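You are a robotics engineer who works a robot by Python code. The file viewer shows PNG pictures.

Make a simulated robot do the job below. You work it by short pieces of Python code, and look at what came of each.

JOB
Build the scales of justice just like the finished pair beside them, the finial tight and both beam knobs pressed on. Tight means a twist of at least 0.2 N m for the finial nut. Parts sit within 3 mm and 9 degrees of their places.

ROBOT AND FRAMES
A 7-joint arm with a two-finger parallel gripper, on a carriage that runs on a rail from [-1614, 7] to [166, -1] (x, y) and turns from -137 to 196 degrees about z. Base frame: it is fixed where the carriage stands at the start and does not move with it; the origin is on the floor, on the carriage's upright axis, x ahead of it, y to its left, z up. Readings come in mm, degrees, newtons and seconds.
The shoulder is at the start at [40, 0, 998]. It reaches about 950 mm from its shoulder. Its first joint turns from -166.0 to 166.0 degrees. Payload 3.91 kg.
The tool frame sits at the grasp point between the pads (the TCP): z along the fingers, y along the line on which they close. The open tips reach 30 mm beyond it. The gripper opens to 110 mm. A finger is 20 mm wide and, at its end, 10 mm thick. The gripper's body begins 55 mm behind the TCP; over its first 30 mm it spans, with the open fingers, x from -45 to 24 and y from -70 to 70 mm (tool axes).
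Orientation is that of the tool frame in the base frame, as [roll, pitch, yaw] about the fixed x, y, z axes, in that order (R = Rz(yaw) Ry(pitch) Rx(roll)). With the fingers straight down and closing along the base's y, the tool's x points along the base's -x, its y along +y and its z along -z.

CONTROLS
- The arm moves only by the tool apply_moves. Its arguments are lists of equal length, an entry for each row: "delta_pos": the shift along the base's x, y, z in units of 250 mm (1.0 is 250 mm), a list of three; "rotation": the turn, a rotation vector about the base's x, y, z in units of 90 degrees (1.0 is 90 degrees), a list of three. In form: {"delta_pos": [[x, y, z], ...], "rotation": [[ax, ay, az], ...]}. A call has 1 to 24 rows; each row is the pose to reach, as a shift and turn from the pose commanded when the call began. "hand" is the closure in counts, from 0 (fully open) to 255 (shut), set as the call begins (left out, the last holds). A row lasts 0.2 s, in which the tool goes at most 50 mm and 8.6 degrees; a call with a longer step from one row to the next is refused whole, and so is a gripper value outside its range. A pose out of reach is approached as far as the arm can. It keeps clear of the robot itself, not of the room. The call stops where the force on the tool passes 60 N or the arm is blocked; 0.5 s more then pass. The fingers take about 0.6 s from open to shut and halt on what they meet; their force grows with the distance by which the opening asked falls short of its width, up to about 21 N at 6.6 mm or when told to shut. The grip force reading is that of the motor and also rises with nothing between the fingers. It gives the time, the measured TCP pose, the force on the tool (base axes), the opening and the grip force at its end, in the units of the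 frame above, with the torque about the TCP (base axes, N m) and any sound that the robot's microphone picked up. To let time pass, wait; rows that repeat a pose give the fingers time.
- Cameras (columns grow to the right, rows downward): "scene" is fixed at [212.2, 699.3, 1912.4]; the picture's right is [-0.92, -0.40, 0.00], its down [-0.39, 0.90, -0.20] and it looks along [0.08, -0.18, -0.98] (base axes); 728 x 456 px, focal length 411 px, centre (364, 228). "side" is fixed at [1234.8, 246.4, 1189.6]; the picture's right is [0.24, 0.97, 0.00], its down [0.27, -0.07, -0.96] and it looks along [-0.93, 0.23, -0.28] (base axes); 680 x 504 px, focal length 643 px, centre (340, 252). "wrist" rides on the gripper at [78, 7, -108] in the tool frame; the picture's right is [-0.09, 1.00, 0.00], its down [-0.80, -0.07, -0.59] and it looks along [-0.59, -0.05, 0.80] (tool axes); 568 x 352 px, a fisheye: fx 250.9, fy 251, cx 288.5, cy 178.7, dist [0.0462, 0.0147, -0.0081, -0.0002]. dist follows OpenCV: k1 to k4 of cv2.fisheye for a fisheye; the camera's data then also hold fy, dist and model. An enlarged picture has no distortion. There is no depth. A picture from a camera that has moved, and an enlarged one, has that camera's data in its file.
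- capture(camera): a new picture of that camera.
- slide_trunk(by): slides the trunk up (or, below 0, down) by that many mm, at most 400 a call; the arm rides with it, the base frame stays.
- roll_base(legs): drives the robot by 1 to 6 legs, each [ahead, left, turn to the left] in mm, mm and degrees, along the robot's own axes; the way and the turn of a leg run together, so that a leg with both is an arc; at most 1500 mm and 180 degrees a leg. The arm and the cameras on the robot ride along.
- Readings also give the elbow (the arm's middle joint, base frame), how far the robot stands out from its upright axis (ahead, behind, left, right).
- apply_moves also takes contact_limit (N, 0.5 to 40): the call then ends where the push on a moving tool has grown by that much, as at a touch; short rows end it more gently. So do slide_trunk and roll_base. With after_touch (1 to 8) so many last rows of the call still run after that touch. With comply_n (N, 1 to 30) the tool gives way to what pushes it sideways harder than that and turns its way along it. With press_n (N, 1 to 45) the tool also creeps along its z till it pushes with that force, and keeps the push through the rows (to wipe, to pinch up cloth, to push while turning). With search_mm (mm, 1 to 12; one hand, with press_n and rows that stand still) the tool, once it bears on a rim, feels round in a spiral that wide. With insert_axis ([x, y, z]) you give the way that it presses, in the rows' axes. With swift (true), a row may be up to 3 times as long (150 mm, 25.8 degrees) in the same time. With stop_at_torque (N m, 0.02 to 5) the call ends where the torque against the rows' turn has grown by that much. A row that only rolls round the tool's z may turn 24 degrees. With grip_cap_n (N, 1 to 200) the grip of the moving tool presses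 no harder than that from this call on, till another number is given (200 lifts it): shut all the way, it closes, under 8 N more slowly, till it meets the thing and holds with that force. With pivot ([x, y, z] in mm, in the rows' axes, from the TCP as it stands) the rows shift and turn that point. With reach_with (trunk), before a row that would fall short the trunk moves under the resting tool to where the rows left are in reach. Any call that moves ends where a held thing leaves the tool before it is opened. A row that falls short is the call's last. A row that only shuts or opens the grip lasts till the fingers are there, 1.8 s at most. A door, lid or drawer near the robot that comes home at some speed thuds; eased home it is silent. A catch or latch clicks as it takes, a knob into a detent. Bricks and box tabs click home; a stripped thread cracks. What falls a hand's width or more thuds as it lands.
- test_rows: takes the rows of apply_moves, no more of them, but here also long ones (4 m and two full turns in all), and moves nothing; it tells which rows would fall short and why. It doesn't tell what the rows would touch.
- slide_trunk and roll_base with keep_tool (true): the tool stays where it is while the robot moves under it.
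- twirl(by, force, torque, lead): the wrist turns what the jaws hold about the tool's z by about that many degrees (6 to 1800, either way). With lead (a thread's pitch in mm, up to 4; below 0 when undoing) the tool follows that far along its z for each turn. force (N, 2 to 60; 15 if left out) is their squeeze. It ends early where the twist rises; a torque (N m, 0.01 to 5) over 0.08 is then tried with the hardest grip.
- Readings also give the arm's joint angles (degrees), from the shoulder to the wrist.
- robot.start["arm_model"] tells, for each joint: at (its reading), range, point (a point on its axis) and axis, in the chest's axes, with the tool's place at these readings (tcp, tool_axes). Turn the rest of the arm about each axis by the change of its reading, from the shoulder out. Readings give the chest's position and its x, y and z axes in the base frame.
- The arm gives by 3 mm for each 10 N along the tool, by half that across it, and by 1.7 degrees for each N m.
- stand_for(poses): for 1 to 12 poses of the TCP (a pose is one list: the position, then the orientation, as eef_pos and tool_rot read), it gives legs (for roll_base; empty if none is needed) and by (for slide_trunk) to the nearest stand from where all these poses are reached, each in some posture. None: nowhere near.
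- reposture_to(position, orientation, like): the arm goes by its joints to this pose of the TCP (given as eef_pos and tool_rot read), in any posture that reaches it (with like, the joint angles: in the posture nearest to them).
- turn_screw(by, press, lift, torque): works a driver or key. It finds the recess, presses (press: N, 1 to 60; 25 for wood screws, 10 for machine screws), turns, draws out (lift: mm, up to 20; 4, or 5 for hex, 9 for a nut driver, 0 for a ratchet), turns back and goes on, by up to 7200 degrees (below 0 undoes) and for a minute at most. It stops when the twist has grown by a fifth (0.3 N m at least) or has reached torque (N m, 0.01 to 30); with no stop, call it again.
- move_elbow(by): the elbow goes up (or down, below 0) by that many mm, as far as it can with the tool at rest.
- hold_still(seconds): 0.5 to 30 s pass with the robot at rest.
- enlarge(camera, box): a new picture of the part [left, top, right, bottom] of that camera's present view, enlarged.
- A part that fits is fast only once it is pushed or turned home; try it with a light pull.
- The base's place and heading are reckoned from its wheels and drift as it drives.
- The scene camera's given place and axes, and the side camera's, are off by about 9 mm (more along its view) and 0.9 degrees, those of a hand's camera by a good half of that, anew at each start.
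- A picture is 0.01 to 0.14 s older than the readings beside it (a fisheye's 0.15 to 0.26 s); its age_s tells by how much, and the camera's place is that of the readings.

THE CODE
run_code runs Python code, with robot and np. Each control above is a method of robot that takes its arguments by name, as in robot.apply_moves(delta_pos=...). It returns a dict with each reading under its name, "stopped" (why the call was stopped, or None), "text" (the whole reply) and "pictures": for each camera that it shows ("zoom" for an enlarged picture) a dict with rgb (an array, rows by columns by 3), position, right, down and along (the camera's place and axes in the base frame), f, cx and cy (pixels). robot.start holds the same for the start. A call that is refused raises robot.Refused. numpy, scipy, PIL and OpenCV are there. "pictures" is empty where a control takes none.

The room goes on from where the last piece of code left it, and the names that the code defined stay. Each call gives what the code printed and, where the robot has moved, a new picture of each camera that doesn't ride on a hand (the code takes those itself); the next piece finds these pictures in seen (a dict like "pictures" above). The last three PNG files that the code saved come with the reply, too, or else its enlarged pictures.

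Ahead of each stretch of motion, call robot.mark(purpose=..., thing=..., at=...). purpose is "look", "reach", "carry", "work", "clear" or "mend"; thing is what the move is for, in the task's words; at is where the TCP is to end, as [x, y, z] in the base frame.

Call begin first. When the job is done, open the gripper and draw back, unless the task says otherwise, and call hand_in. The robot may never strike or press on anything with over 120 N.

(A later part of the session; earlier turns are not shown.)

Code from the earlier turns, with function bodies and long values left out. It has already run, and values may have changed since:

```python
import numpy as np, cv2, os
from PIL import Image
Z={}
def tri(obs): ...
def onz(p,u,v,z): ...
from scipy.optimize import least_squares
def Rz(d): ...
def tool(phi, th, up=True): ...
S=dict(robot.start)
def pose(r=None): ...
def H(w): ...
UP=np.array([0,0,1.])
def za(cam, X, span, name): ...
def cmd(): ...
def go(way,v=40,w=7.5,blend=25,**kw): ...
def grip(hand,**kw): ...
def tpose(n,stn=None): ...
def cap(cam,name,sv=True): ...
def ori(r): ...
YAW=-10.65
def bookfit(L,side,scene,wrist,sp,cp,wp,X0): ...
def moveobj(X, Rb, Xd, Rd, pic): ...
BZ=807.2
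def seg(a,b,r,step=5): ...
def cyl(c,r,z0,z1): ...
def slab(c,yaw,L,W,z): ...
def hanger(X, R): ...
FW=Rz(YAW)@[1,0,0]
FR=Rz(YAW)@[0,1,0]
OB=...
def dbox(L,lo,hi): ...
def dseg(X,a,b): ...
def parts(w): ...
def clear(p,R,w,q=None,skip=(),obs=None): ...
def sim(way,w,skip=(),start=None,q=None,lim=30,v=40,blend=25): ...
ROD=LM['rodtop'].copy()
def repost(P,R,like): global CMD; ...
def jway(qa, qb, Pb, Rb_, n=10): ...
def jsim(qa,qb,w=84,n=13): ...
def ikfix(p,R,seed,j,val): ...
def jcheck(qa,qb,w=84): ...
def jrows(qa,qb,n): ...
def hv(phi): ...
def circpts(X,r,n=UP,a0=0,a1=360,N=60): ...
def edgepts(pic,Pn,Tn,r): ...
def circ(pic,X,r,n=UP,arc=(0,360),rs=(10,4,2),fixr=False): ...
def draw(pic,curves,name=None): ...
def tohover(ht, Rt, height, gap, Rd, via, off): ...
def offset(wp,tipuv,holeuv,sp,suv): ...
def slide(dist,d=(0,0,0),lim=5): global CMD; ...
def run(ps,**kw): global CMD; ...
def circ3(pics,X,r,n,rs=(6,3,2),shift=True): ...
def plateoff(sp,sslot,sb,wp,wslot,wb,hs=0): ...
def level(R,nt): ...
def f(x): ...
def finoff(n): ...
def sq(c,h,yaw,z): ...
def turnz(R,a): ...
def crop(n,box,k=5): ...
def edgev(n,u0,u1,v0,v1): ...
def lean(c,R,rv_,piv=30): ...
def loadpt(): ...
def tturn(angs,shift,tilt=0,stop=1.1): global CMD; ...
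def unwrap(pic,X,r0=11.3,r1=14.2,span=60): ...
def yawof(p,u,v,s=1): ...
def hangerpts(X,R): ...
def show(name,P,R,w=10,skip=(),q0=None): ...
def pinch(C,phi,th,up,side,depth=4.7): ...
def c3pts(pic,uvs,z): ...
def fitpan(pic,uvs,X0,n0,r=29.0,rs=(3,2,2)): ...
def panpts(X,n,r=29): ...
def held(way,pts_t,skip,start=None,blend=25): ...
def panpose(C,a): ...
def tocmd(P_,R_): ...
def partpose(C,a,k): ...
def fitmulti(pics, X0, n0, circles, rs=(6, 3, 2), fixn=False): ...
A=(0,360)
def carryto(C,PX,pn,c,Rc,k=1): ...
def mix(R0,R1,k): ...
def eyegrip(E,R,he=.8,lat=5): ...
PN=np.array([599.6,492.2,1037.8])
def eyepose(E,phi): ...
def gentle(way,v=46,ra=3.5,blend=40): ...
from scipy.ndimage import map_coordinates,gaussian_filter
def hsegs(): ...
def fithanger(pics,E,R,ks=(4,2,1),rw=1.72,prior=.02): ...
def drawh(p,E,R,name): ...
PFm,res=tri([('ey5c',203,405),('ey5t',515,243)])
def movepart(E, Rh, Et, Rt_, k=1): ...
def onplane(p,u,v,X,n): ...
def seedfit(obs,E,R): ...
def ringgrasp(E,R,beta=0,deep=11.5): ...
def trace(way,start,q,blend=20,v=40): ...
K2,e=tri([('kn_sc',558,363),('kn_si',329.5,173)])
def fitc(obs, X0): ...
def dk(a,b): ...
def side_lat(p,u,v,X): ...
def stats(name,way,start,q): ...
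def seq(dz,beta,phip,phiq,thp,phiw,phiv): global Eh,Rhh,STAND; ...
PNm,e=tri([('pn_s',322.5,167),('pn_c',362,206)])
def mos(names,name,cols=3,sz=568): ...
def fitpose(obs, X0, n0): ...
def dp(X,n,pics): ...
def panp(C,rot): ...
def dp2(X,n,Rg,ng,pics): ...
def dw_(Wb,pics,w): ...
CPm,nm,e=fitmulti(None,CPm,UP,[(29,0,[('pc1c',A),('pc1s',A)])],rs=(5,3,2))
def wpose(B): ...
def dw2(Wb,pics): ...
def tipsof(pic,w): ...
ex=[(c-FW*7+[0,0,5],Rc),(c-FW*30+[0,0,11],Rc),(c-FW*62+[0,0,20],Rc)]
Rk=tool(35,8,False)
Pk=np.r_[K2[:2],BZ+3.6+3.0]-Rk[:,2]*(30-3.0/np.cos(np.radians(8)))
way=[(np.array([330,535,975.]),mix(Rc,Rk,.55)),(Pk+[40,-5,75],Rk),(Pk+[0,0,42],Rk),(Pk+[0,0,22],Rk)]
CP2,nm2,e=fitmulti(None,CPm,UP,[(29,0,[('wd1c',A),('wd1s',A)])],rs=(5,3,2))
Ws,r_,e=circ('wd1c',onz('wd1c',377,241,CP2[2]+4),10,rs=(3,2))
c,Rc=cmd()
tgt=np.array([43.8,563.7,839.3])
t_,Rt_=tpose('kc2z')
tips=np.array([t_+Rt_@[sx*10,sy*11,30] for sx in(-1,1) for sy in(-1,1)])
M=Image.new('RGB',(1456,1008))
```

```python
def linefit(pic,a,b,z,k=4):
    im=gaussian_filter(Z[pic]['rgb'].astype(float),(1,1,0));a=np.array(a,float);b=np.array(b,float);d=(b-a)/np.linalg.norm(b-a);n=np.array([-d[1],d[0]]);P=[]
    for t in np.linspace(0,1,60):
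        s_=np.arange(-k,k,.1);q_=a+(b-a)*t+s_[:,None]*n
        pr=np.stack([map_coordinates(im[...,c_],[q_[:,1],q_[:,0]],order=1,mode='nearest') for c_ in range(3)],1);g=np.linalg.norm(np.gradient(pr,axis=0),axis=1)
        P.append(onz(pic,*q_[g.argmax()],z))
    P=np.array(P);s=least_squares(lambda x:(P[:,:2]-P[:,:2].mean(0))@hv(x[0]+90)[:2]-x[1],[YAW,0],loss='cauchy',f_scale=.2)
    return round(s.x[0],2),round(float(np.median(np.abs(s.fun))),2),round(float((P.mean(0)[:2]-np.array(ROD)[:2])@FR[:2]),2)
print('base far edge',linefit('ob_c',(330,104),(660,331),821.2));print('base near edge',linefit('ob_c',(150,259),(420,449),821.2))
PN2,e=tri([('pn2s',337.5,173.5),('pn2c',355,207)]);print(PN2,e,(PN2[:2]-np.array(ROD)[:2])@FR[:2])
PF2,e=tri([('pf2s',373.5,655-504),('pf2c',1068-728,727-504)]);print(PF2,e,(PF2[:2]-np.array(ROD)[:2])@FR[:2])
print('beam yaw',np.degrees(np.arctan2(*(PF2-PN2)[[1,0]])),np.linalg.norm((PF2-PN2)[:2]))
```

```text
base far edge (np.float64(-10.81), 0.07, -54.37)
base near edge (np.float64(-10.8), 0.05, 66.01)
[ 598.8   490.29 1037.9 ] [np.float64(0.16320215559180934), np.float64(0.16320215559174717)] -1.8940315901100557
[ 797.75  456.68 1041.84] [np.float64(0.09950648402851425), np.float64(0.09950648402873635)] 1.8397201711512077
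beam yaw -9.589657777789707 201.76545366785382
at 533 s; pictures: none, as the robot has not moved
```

```python
t_,Rt_=tpose('kc3z')
Kb,rr=c3pts('kc3z',[(207,232),(222,200),(268,182),(313,193),(332,220)],BZ+.3);print(Kb,rr)
Kt=(Kb-t_)@Rt_;print('Kt',Kt)
c,Rc=cmd()
Pf=PN2-Rk@Kt
w1=[(c+[0,0,50],Rk),([330,510,1040],Rk),(Pf+[-70,8,42],Rk),(Pf+[-6,0,26],Rk),(Pf+[0,0,6],Rk)]
sim(w1,11.1,skip=('k2',))
held(w1,np.array([np.r_[Kt-Rk.T@np.array([0,0,-6]),8]]),('k2',))
robot.mark(purpose='carry',thing='beam knob',at=(Pf+[0,0,-8.5]).tolist())
go(w1+[(Pf+[0,0,6],Rk)])
za('wrist',PN2+[0,0,3],50,'kd1z');za('side',PN2+[0,0,3],55,'kd1s')
```

```text
[ 47.46 567.03 807.5 ] 5.929758564021748
Kt [-1.15  0.12 33.15]
19 rows; ik err 0.0 margin 36 jump 6 q [ -9.72  43.35 -52.26  81.26  36.38  64.39 -11.18] {'h2': (17.8, 'tip+', 18), 'beam': (7.6, 'tip+', 18)}
held part {'h2': (13.4, 18), 'beam': (1.5, 18)}
t 537.1 pos [ 594.6  487.8 1079.1] rot [-179.8    8.  -145.2] F [-0.3  0.   0.4] T [0.03, 0.02, 0.0] w 11.1 ff 21.3 q [-10.   43.2 -53.1  79.9  36.   66.  -10.3] stop None
    joints allow a turn about the tool's z of: [200.0, -220.0]
   err [0.44 0.91 2.54] [-0.16 -0.11 -0.23]
at 537 s; pictures: scene, side, kd1z.png, kd1s.png
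```

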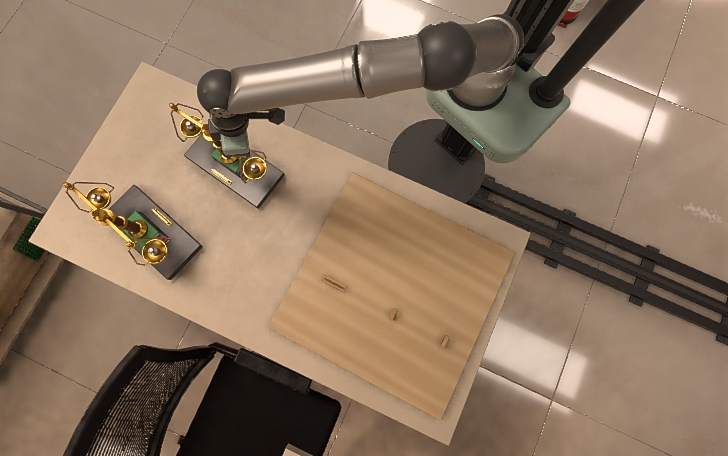

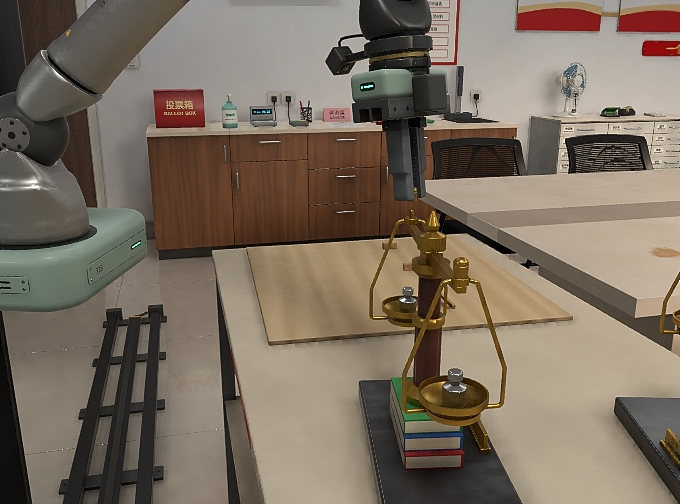

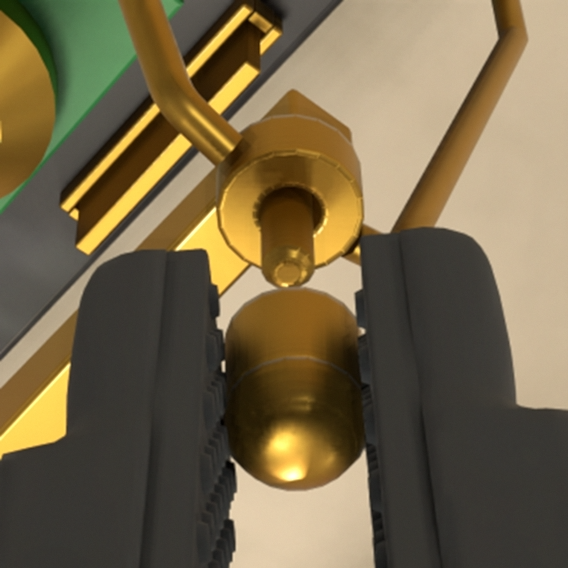

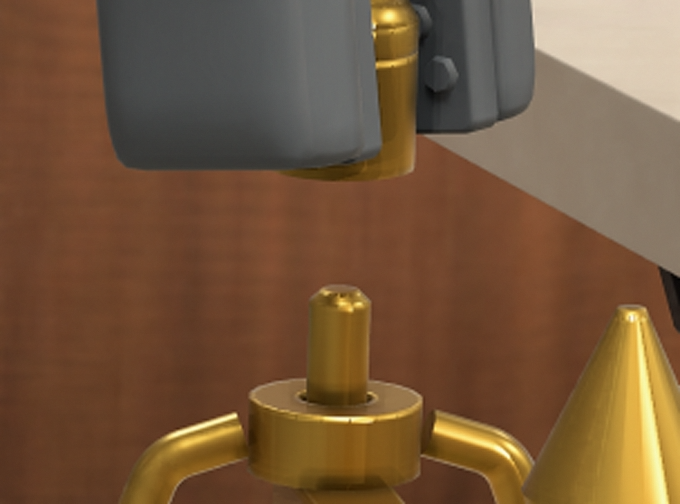

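```python
Kc,e=tri([('kd1z',291.5,342),('kd1s',340.5,166)]);Pt,e2=tri([('kd1z',289,271),('kd1s',340,289)]);print(Kc,Pt,e,e2,'off',Kc-Pt)
d=Pt-Kc;c,Rc=cmd()
go([(c+[d[0],d[1],d[2]+3.2],Rc)]*2,v=6)
za('wrist',PN2+[0,0,2],45,'kd2z');za('side',PN2+[0,0,2],50,'kd2s')
```

```text
[ 598.45  490.55 1048.03] [ 598.43  490.66 1037.86] [np.float64(0.3664934774623105), np.float64(0.3664934774621245)] [np.float64(0.1672088402270706), np.float64(0.16720884022699686)] off [ 0.02 -0.11 10.17]
t 537.9 pos [ 593.4  487.7 1071.8] rot [-179.8    7.9 -145.2] F [0.5 0.6 0. ] T [0.01, 0.0, -0.02] w 11.1 ff 21.0 q [ -9.9  43.5 -52.7  80.6  36.2  65.2 -10.5] stop None
    joints allow a turn about the tool's z of: [200.0, -220.0]
   err [-0.74  0.69  2.2 ] [-0.22 -0.03 -0.23]
at 538 s; pictures: scene, side, kd2z.png, kd2s.png
```

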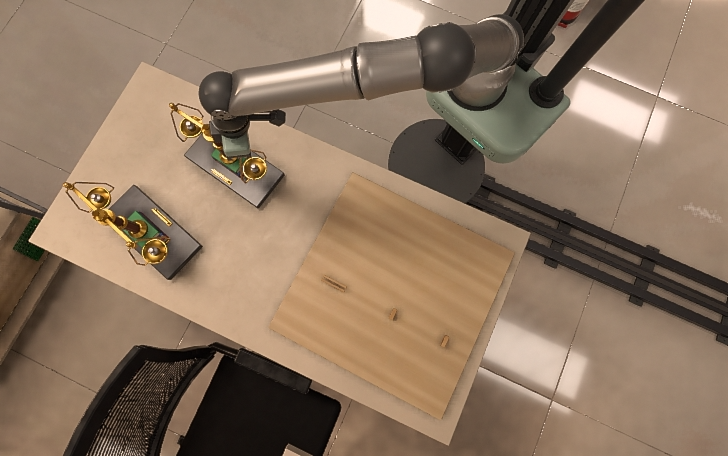

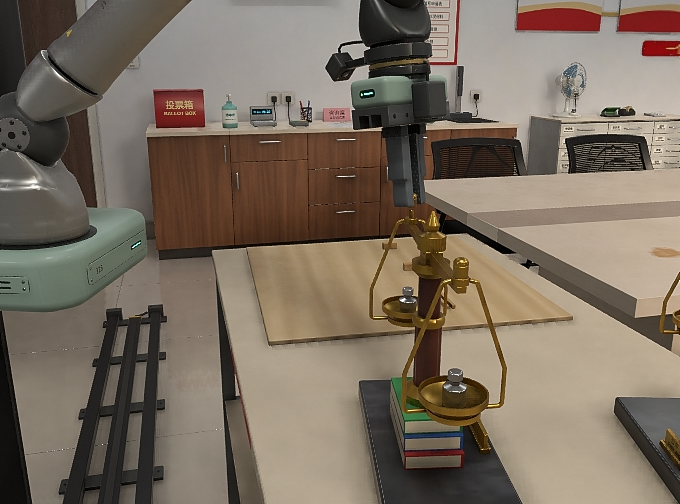

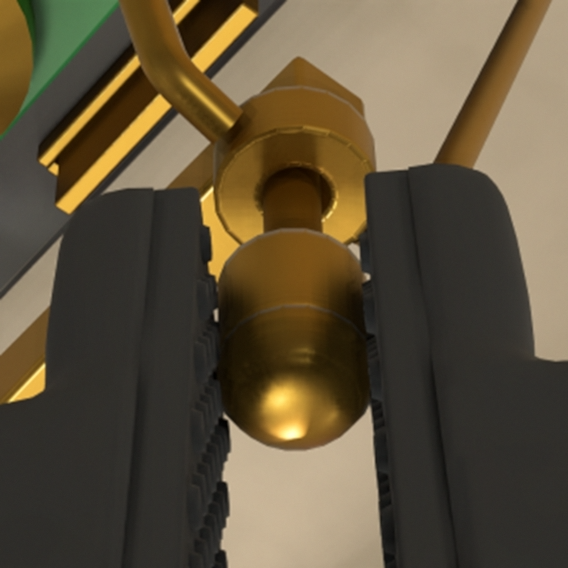

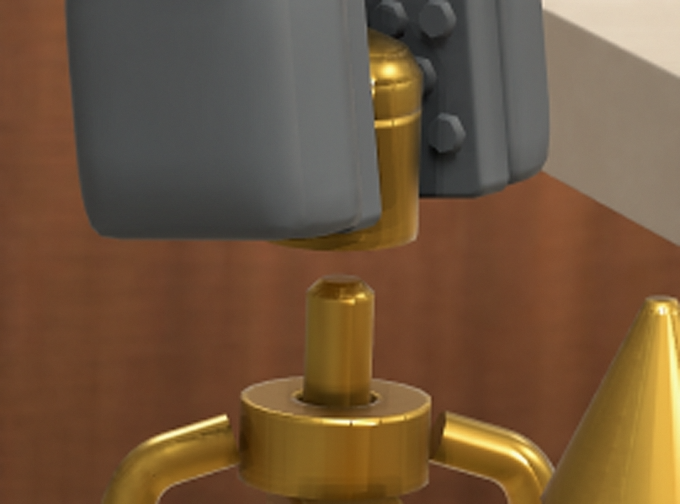

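```python
c,Rc=cmd();d=np.array([.3,.5,0])
robot.mark(purpose='work',thing='beam knob',at=(pose()[0]+2*FR+[0,0,-12]).tolist())
run([(c+d+FR*f+[0,0,-z_],Rc) for z_,f in((1,0),(2.5,0),(4,0),(5.5,0),(7,0),(8.5,.4),(9.8,1.2),(10.8,1.9),(11.4,2.2))],contact_limit=3.5)
za('wrist',PN2+[0,0,-2],45,'kd3z');za('side',PN2+[0,0,-2],50,'kd3s');za('side',PFm-[0,0,4],50,'pf3s')
```

```text
t 540.1 pos [ 594.4  490.3 1059.8] rot [-179.8    7.9 -145.2] F [-1.1 -0.7  0.6] T [0.01, 0.07, 0.0] w 11.1 ff 21.6 q [ -9.5  44.4 -51.9  80.8  36.8  64.1 -10.8] stop None
    joints allow a turn about the tool's z of: [200.0, -220.0]
   err [-0.45  0.63  1.6 ] [-0.22 -0.03 -0.23]
at 540 s; pictures: scene, side, kd3z.png, kd3s.png, pf3s.png
```

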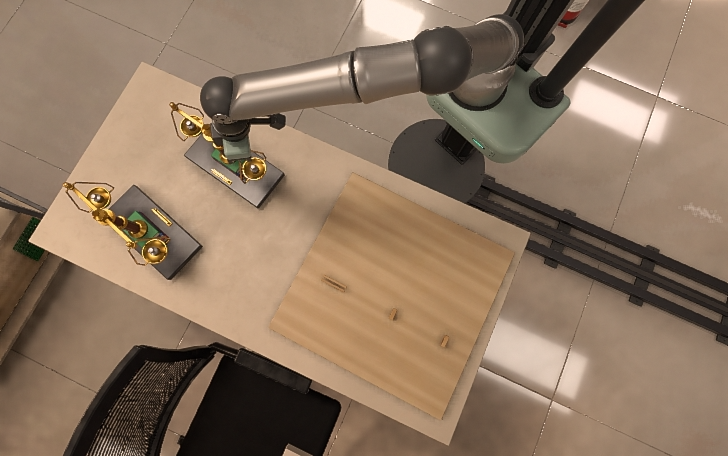

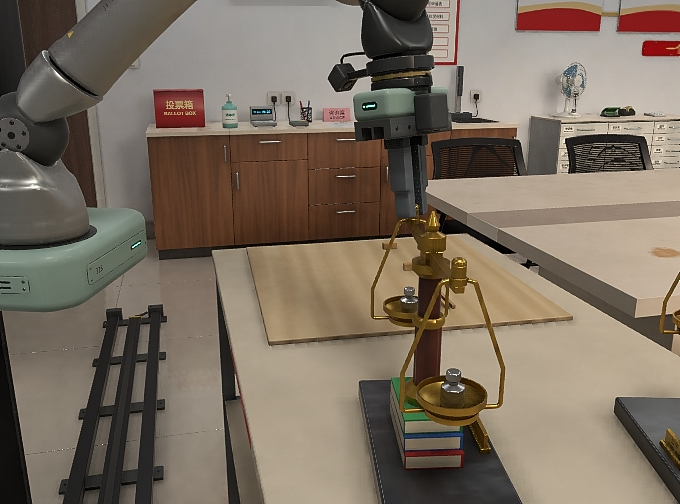

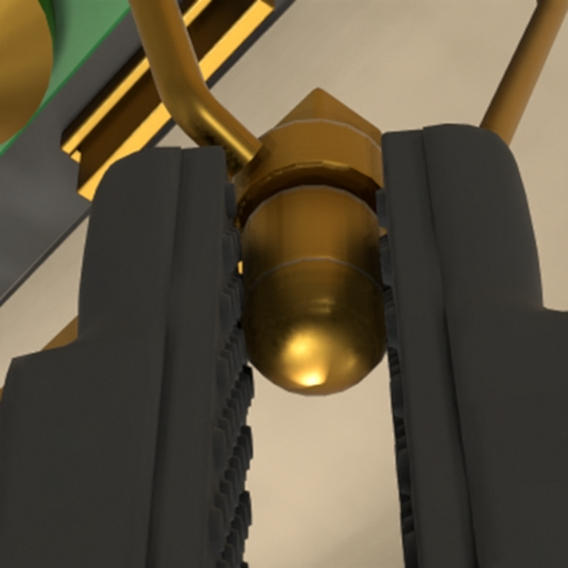

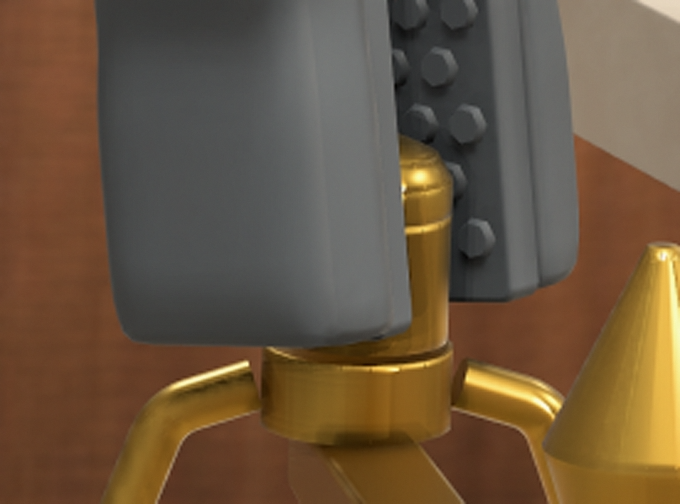

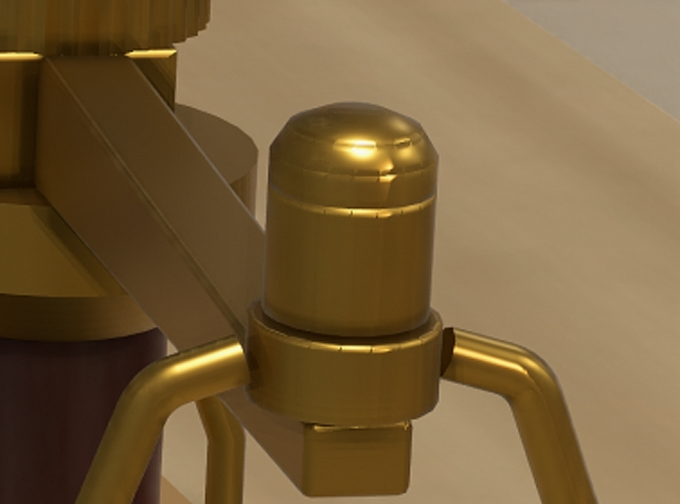

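```python
c,Rc=cmd()
run([(c+FR*.6*min(1,i/2)+[0,0,-1.0*i],Rc) for i in range(1,6)]+[(c+FR*.6+[0,0,-5],Rc)]*2)
za('wrist',PN2+[0,0,-2],45,'kd4z');za('side',PN2+[0,0,-2],50,'kd4s');za('side',PFm-[0,0,4],50,'pf4s')
```

```text
t 541.5 pos [ 594.3  489.7 1059. ] rot [-179.8    8.3 -145.4] F [-1.2 -0.2 10. ] T [0.03, -0.03, -0.02] w 11.1 ff 20.9 q [ -9.6  44.3 -51.9  81.1  36.8  63.5 -10.8] stop None
    mean force: [-1.17, 0.12, 9.74] | joints allow a turn about the tool's z of: [200.0, -220.0] | heard: snap
   err [-0.66 -0.56  5.8 ] [ 0.01 -0.36 -0.43]
at 542 s; pictures: scene, side, kd4z.png, kd4s.png, pf4s.png
```

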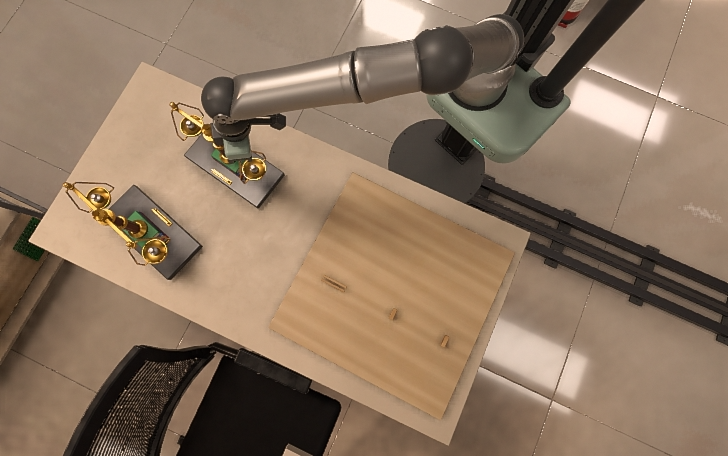

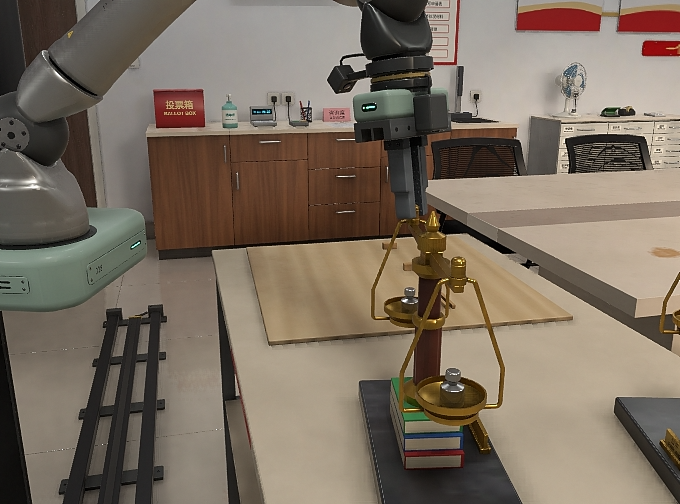

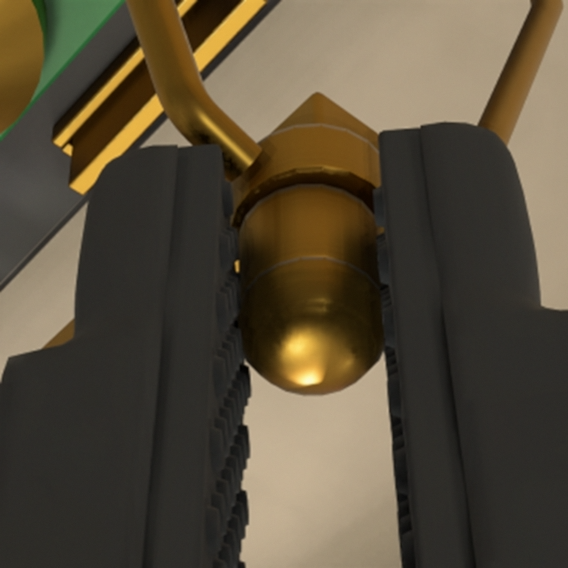

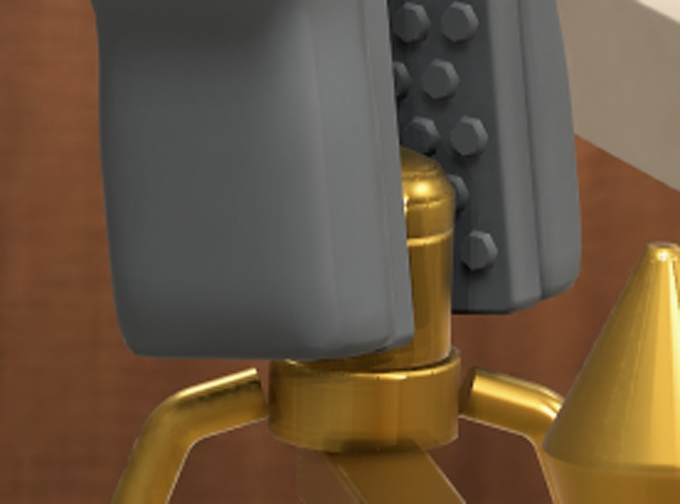

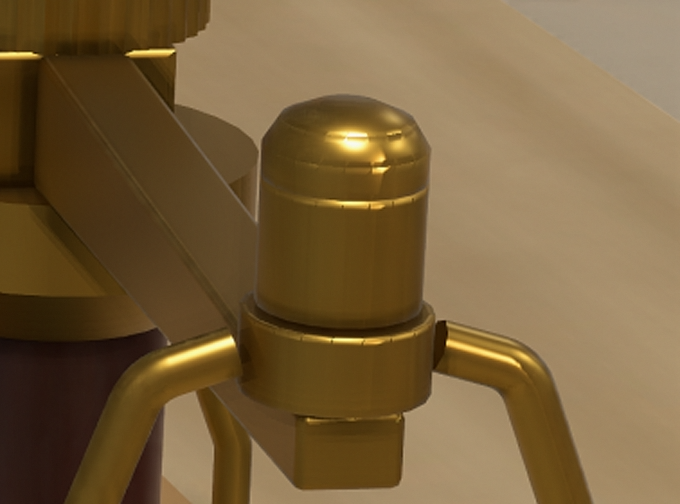

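```python
c,Rc=cmd()
run([(c+[0,0,z_],Rc) for z_ in(2,4.5,6.5,8,8,8)])
za('side',PN2+[0,0,-2],50,'kd5s');za('side',PFm-[0,0,4],50,'pf5s')
```

```text
t 542.8 pos [ 594.2  491.1 1060.5] rot [-179.9    7.9 -145.3] F [-0.5 -0.9 -1.9] T [0.01, 0.05, 0.01] w 11.1 ff 20.8 q [ -9.5  44.2 -51.8  80.8  36.6  64.  -10.6] stop None
    mean force: [-0.04, -0.48, -2.21] | joints allow a turn about the tool's z of: [200.0, -220.0]
   err [-0.76  0.84 -0.7 ] [-0.14  0.03 -0.31]
at 543 s; pictures: scene, side, kd5s.png, pf5s.png
```

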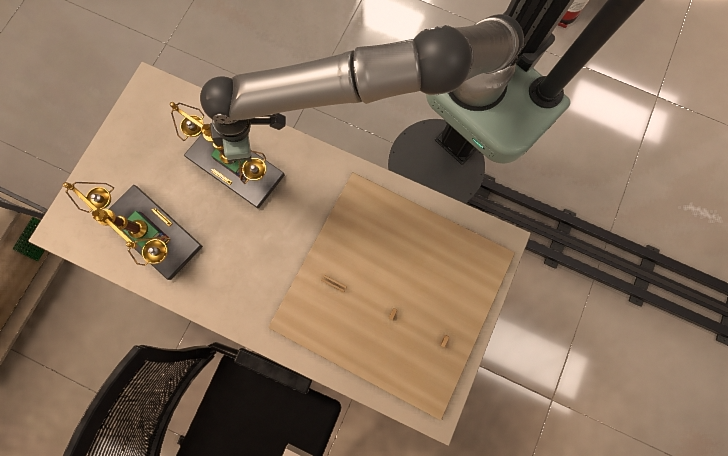

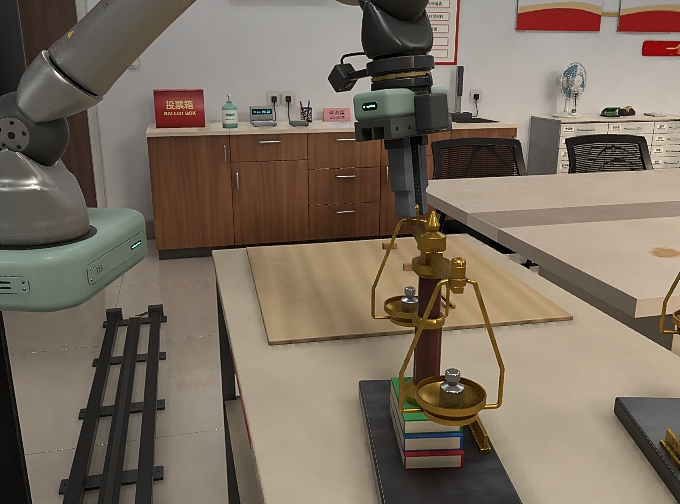

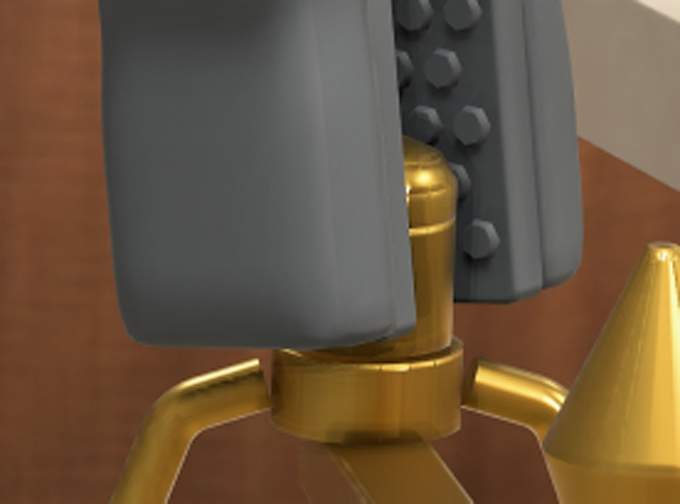

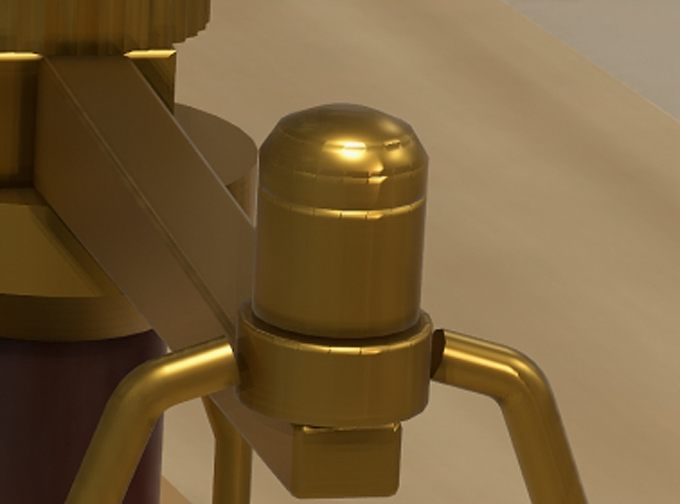

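```python
M=Image.new('RGB',(1320,960))
for i,n in enumerate(['kb6s','pf2s','pf3s','pf5s']):
    im=Image.fromarray(Z[n]['rgb']).crop((0,0,330,80)).resize((1320,320),Image.BICUBIC).crop((0,0,1320,240));M.paste(im,(0,i*240))
M.save('d1.png')
def prof(n):
    g=Z[n]['rgb'][2:40,0:190].astype(float).mean((0,2));return g-gaussian_filter(g,10)
a=prof('pf2s')
for n in['kb6s','pf3s','pf4s','pf5s']:
    b=prof(n);cc=[np.corrcoef(a[15:150],b[15+k:150+k])[0,1] for k in range(-10,11)];print(n,np.argmax(cc)-10,np.round(max(cc),2),np.round(cc[5:16],2))
za('side',(ROD[0],ROD[1],1036),60,'nut_s')
```

```text
kb6s 0 0.96 [0.23 0.38 0.59 0.81 0.96 0.96 0.8  0.58 0.38 0.21 0.08]
pf3s -2 0.84 [0.42 0.62 0.78 0.84 0.79 0.67 0.52 0.4  0.3  0.24 0.21]
pf4s -2 0.82 [0.5  0.69 0.81 0.82 0.74 0.62 0.49 0.39 0.31 0.25 0.22]
pf5s -3 0.91 [ 0.66  0.83  0.91  0.86  0.7   0.48  0.29  0.15  0.05 -0.02 -0.04]
at 543 s; pictures: d1.png, nut_s.png
```

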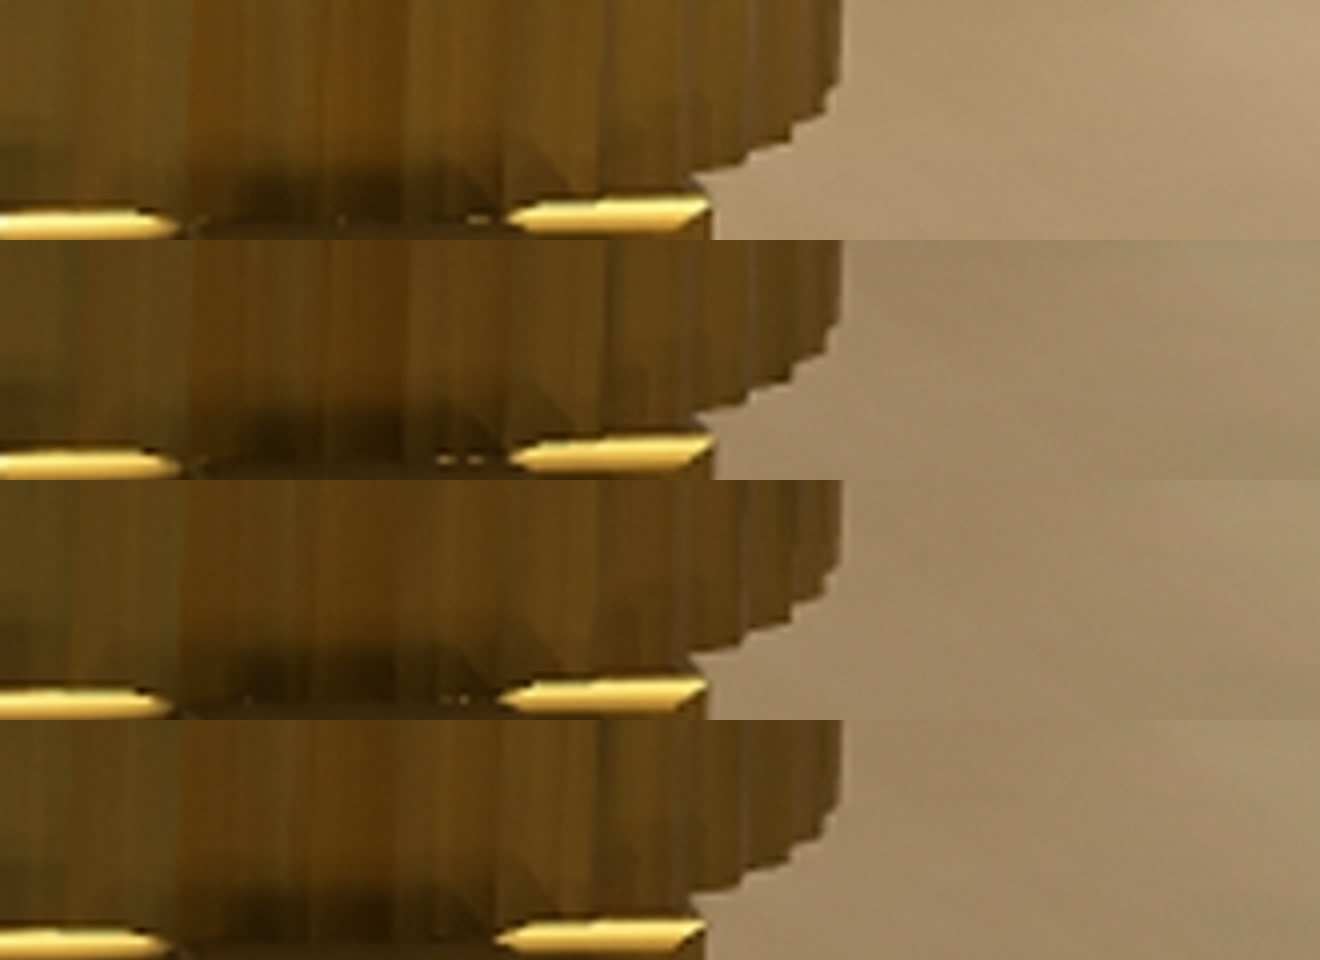

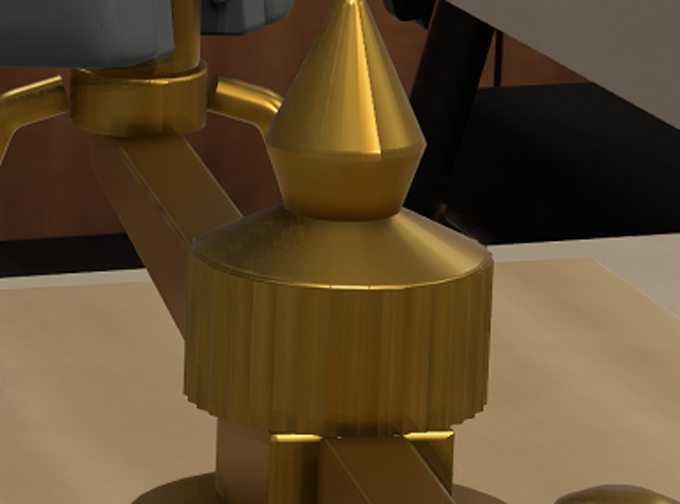

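```python
c,Rc=cmd()
end=np.array([430.,430.,1150.])
robot.mark(purpose='clear',thing='beam knob',at=end.tolist())
run([(c+[0,0,-.6],Rc)],hand=H(26))
c,Rc=cmd()
if S['width']>22:
    way=[(c+[0,0,34],Rc),(c+[-45,-15,68],Rc),(end,Rc)]
    OB['k2']=np.array([np.r_[PN[:2],1033,6],np.r_[PN[:2],1038.5,6]])
    sim(way,26,blend=14)
    go(way,blend=14,v=36)
za('side',(ROD[0],ROD[1],935),330,'end_s');za('scene',(ROD[0],ROD[1],930),400,'end_c');za('scene',(812,745,930),400,'end_m')
```

```text
t 543.4 pos [ 595.1  491.2 1061.9] rot [-179.9    7.9 -145.3] F [ 0.6  0.  -0.2] T [0.01, -0.01, 0.01] w 26.1 ff 0.0 q [ -9.5  44.2 -51.8  80.7  36.6  64.1 -10.5] stop None
    joints allow a turn about the tool's z of: [200.0, -220.0]
   err [0.14 0.94 1.3 ] [-0.14  0.03 -0.31]
8 rows; ik err 0.0 margin 41 jump 8 q [-45.26  18.9  -67.86 105.68  17.9   60.12   6.53] {'k2': (6.3, 'tip-', 0), 'h2': (13.6, 'tip-', 0), 'beam': (10.0, 'tip-', 0)}
t 545.5 pos [ 431.7  430.1 1150.1] rot [-179.9    8.  -145.3] F [0.3 0.1 0. ] T [0.03, -0.05, -0.04] w 26.1 ff 0.1 q [-46.   19.1 -69.  104.5  17.9  61.6   6.8] stop None
    joints allow a turn about the tool's z of: [200.0, -190.0]
   err [1.7 0.1 0.1] [-0.08 -0.06 -0.31]
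at 545 s; pictures: scene, side, end_s.png, end_c.png, end_m.png
```

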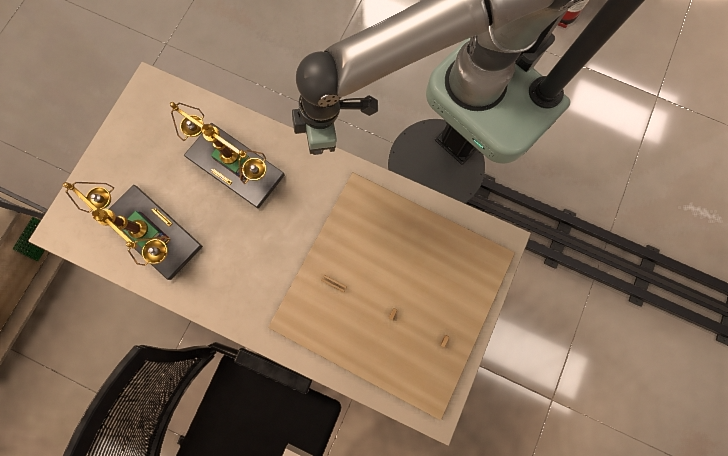

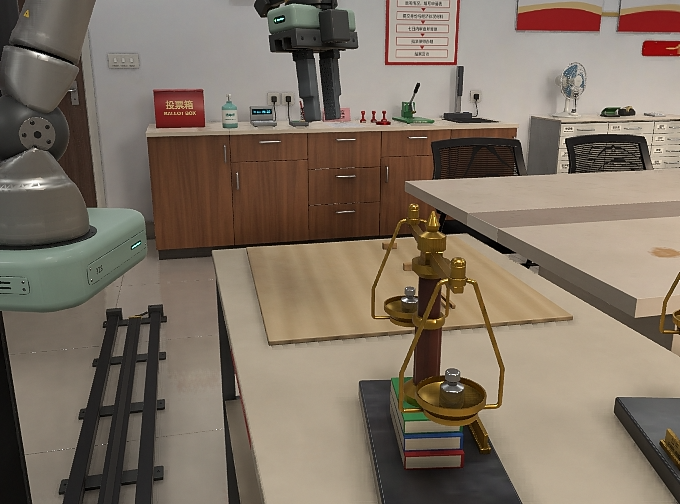

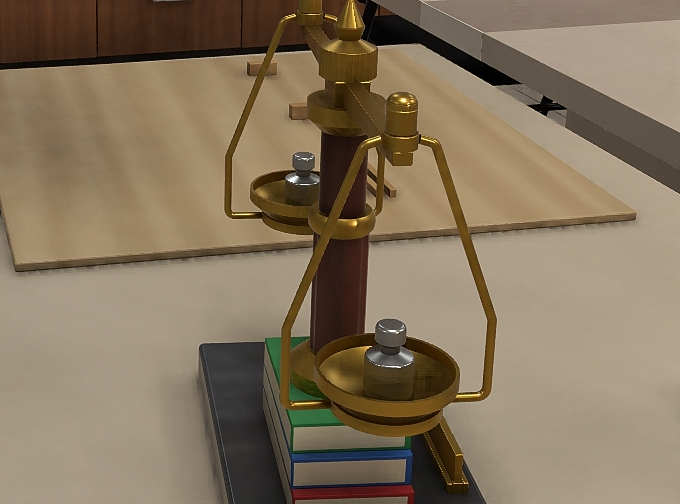

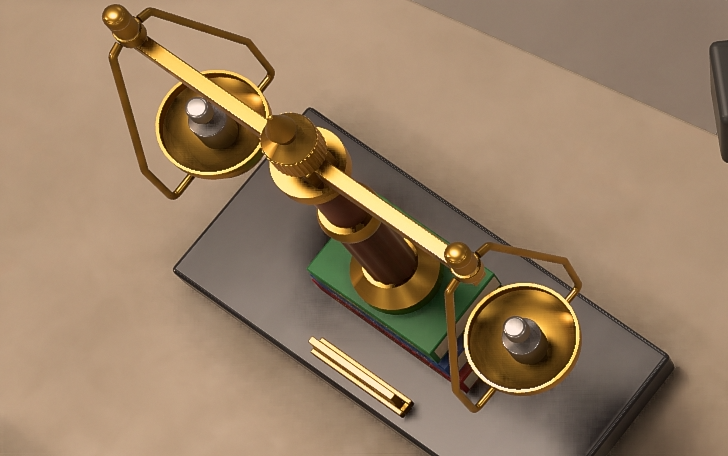

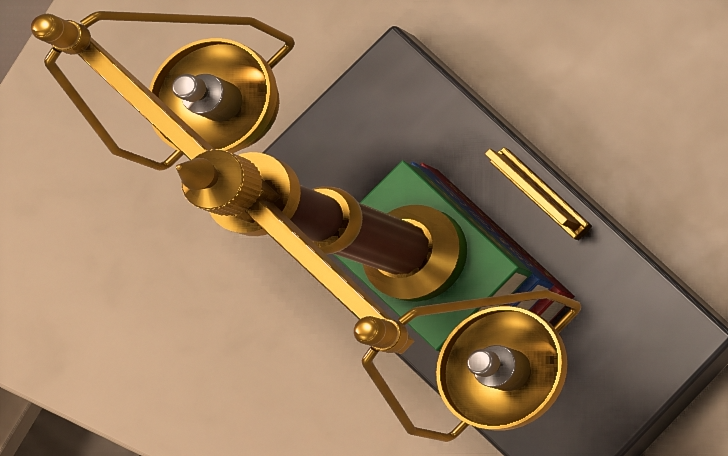

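```python
FWb,FRb=hv(-10.8),hv(79.2);Bm=np.stack([FWb,FRb,UP],1);O=np.r_[ROD[:2],0]
for nme,s in(('near',-1),('far',1)):
    P0=O+s*100.4*FWb+[0,0,1023.1]
    za('side',P0+[0,0,-50],200,nme+'_s');za('scene',P0+[0,0,-50],200,nme+'_c')
    E_,R_=fithanger([nme+'_s',nme+'_c'],P0,Rz(-10.8),ks=(3,2,1))
    za('side',P0+[0,0,-88],110,nme+'_ps');za('scene',P0+[0,0,-88],110,nme+'_pc')
    X_,n_,e=fitmulti(None,E_-94*R_[:,2],UP,[(29,0,[(nme+'_pc',A),(nme+'_ps',A)])],rs=(8,5,3,2))
    Xw,nw,e2=fitmulti(None,X_+[0,0,4.3],UP,[(9.8,0,[(nme+'_pc',A),(nme+'_ps',A)])],rs=(8,4,2),fixn=True)
    print(nme,'eye',(E_-P0)@Bm,'ring',(E_-110*R_[:,2]-P0+[0,0,110])@Bm,'pan',(X_-P0)@Bm,np.degrees(np.arccos(n_[2])).round(1),round(e,2),'weight',(Xw-P0)@Bm,round(e2,2))
    draw(nme+'_pc',[circpts(X_,29,n_,N=120)[0],circpts(Xw,9.8,UP)[0]],nme+'_dc');draw(nme+'_ps',[circpts(X_,29,n_,N=120)[0],circpts(Xw,9.8,UP)[0]],nme+'_ds')
za('side',O-100.4*FWb+[0,0,1033],50,'nk_s');za('side',O+100.4*FWb+[0,0,1033],50,'fk_s')
M=Image.new('RGB',(1456,1008))
for i,n in enumerate(['near_dc','near_ds','far_dc','far_ds']): M.paste(Image.open(n+'.png'),((i%2)*728,(i//2)*504))
M.save('d1.png')
M=Image.new('RGB',(1360,504))
for i,n in enumerate(['nk_s','fk_s']): M.paste(Image.fromarray(Z[n]['rgb']),(i*680,0))
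M.save('d2.png');cap('wrist','end_w')
```

```text
hanger fit n 118 med 0.1 eye [ 599.23  492.26 1023.24] axis tilt [ 0.05 -0.05] yaw -13.04
near eye [-0.23 -0.14  0.14] ring [-0.34 -0.07  0.14] pan [ -1.02  -0.37 -93.95] 0.7 0.25 weight [ -2.42  -0.34 -89.22] 0.5
hanger fit n 135 med 0.08 eye [ 797.04  454.52 1023.4 ] axis tilt [-0.05  0.08] yaw -10.4
far eye [ 0.35 -0.15  0.3 ] ring [ 0.48 -0.27  0.3 ] pan [  0.11  -0.06 -93.52] 1.1 0.35 weight [  0.35   0.48 -88.82] 0.49
at 545 s; pictures: d1.png, d2.png, end_w.png
```

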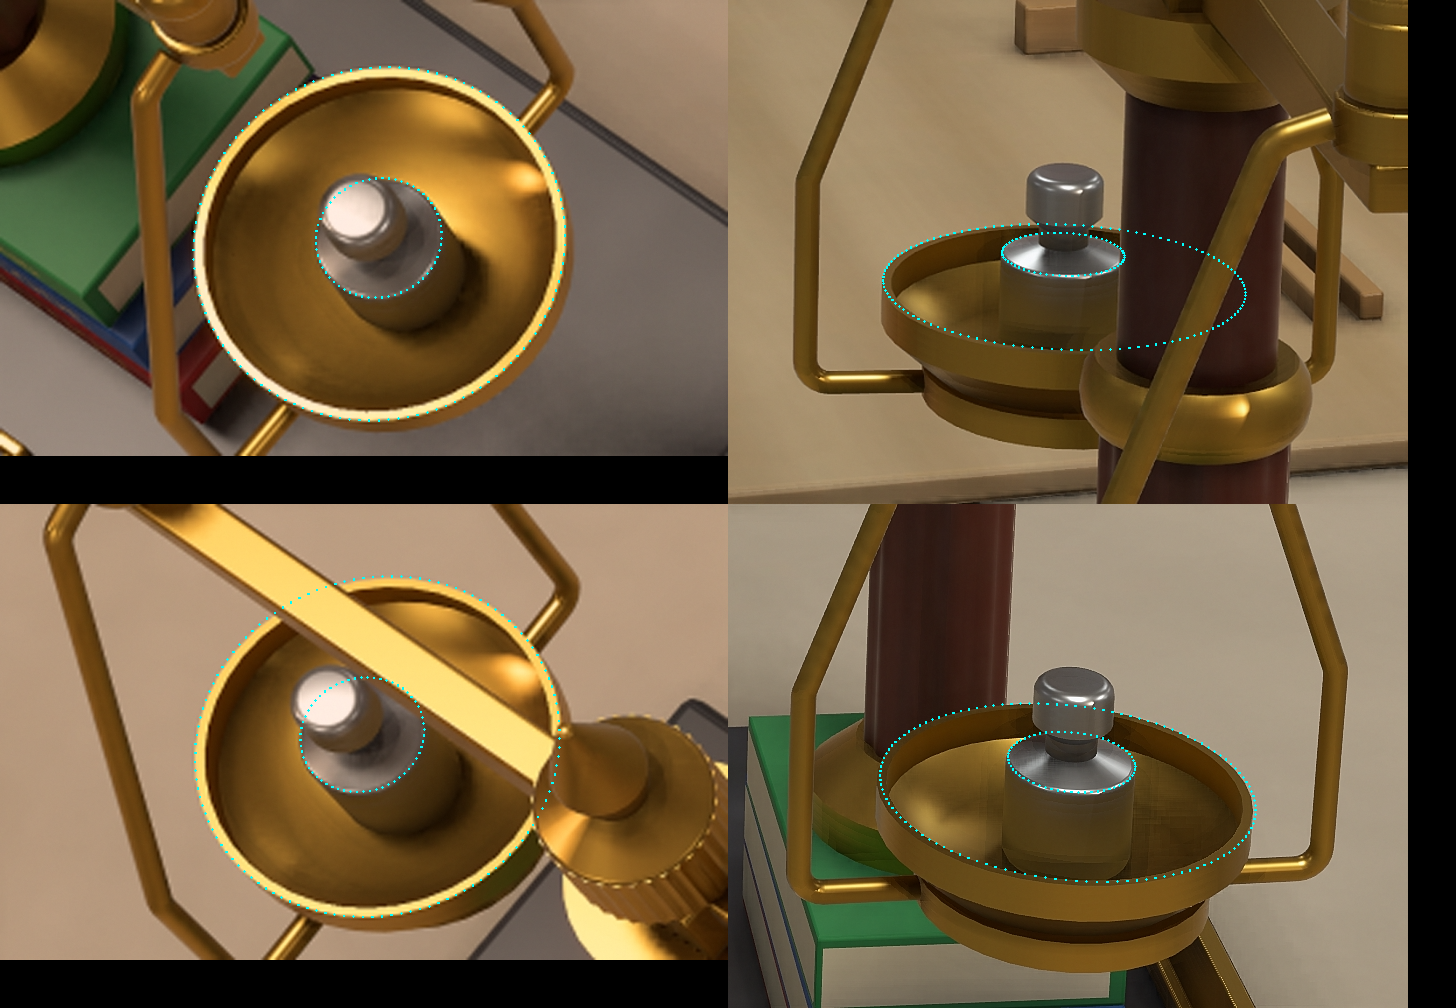

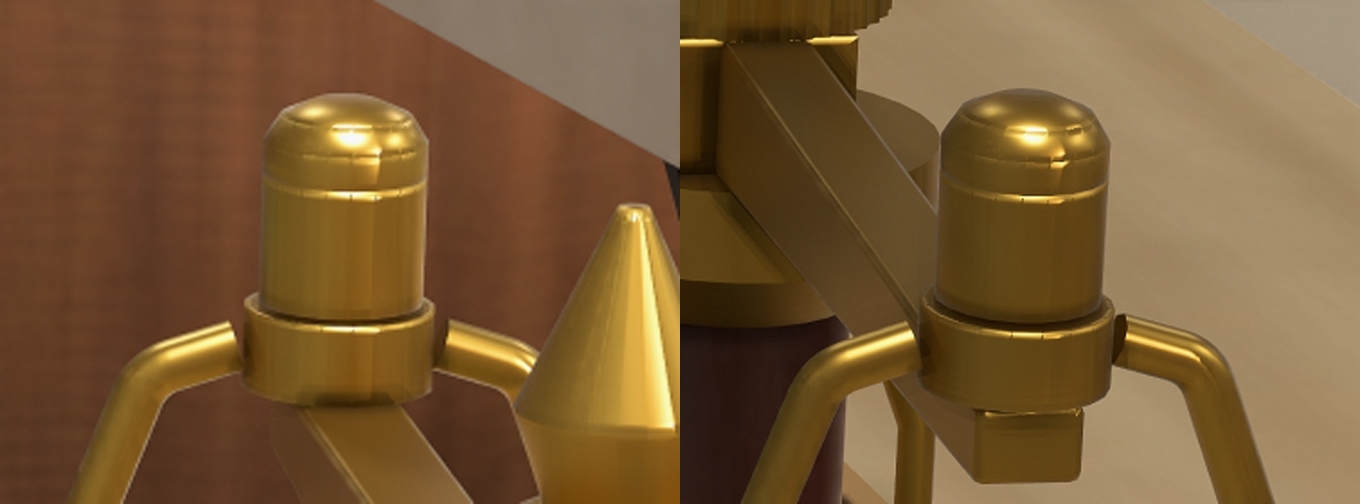

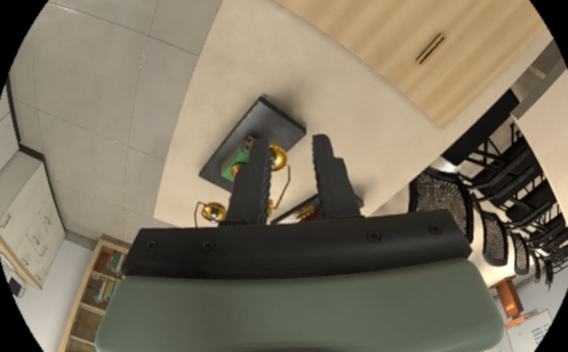

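```python
P0=O-100.7*FWb
za('scene',P0+[-2,0,940],45,'nw_c');za('side',P0+[-2,0,935],45,'nw_s');za('scene',P0+[0,0,1038],45,'nk_c')
```

```text
at 545 s; pictures: nw_c.png, nw_s.png, nk_c.png
```

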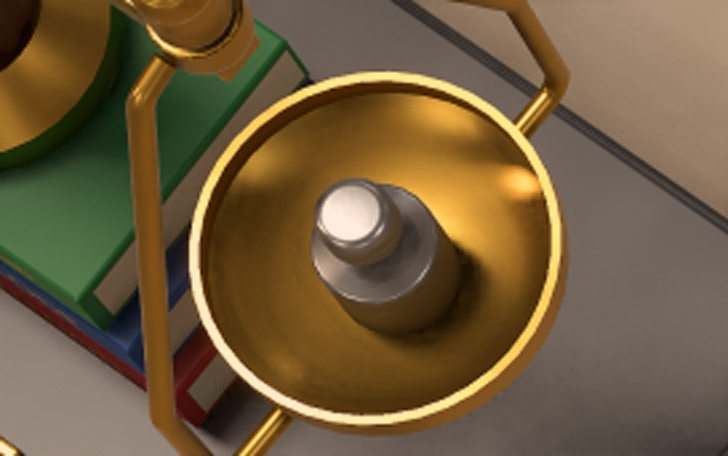

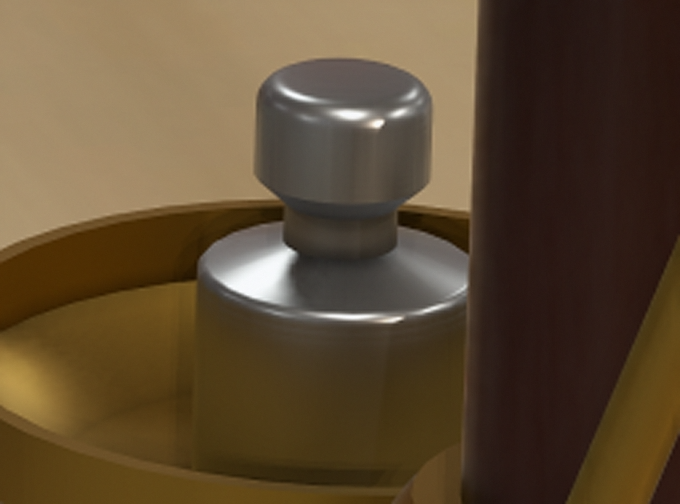

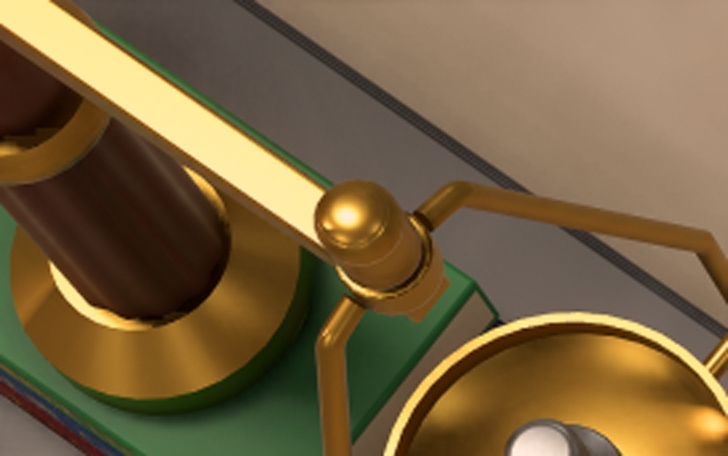

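```python
a,e=tri([('nw_c',349,213),('nw_s',345,86)]);print((a-P0)@Bm,e)
b,e=tri([('nw_c',375,243),('nw_s',340,270)]);print((b-P0)@Bm,e)
k,e=tri([('nk_c',353,214),('nk_s',345,135)]);print((k-P0)@Bm,e)
```

```text
[ -1.86  -0.19 947.42] [np.float64(0.20113334577537736), np.float64(0.20113334577544378)]
[ -2.23  -0.29 933.57] [np.float64(0.025912277276262764), np.float64(0.025912277276406832)]
[   0.65   -0.04 1041.82] [np.float64(0.09402180186898121), np.float64(0.09402180186906248)]
at 545 s; pictures: none, as the robot has not moved
```

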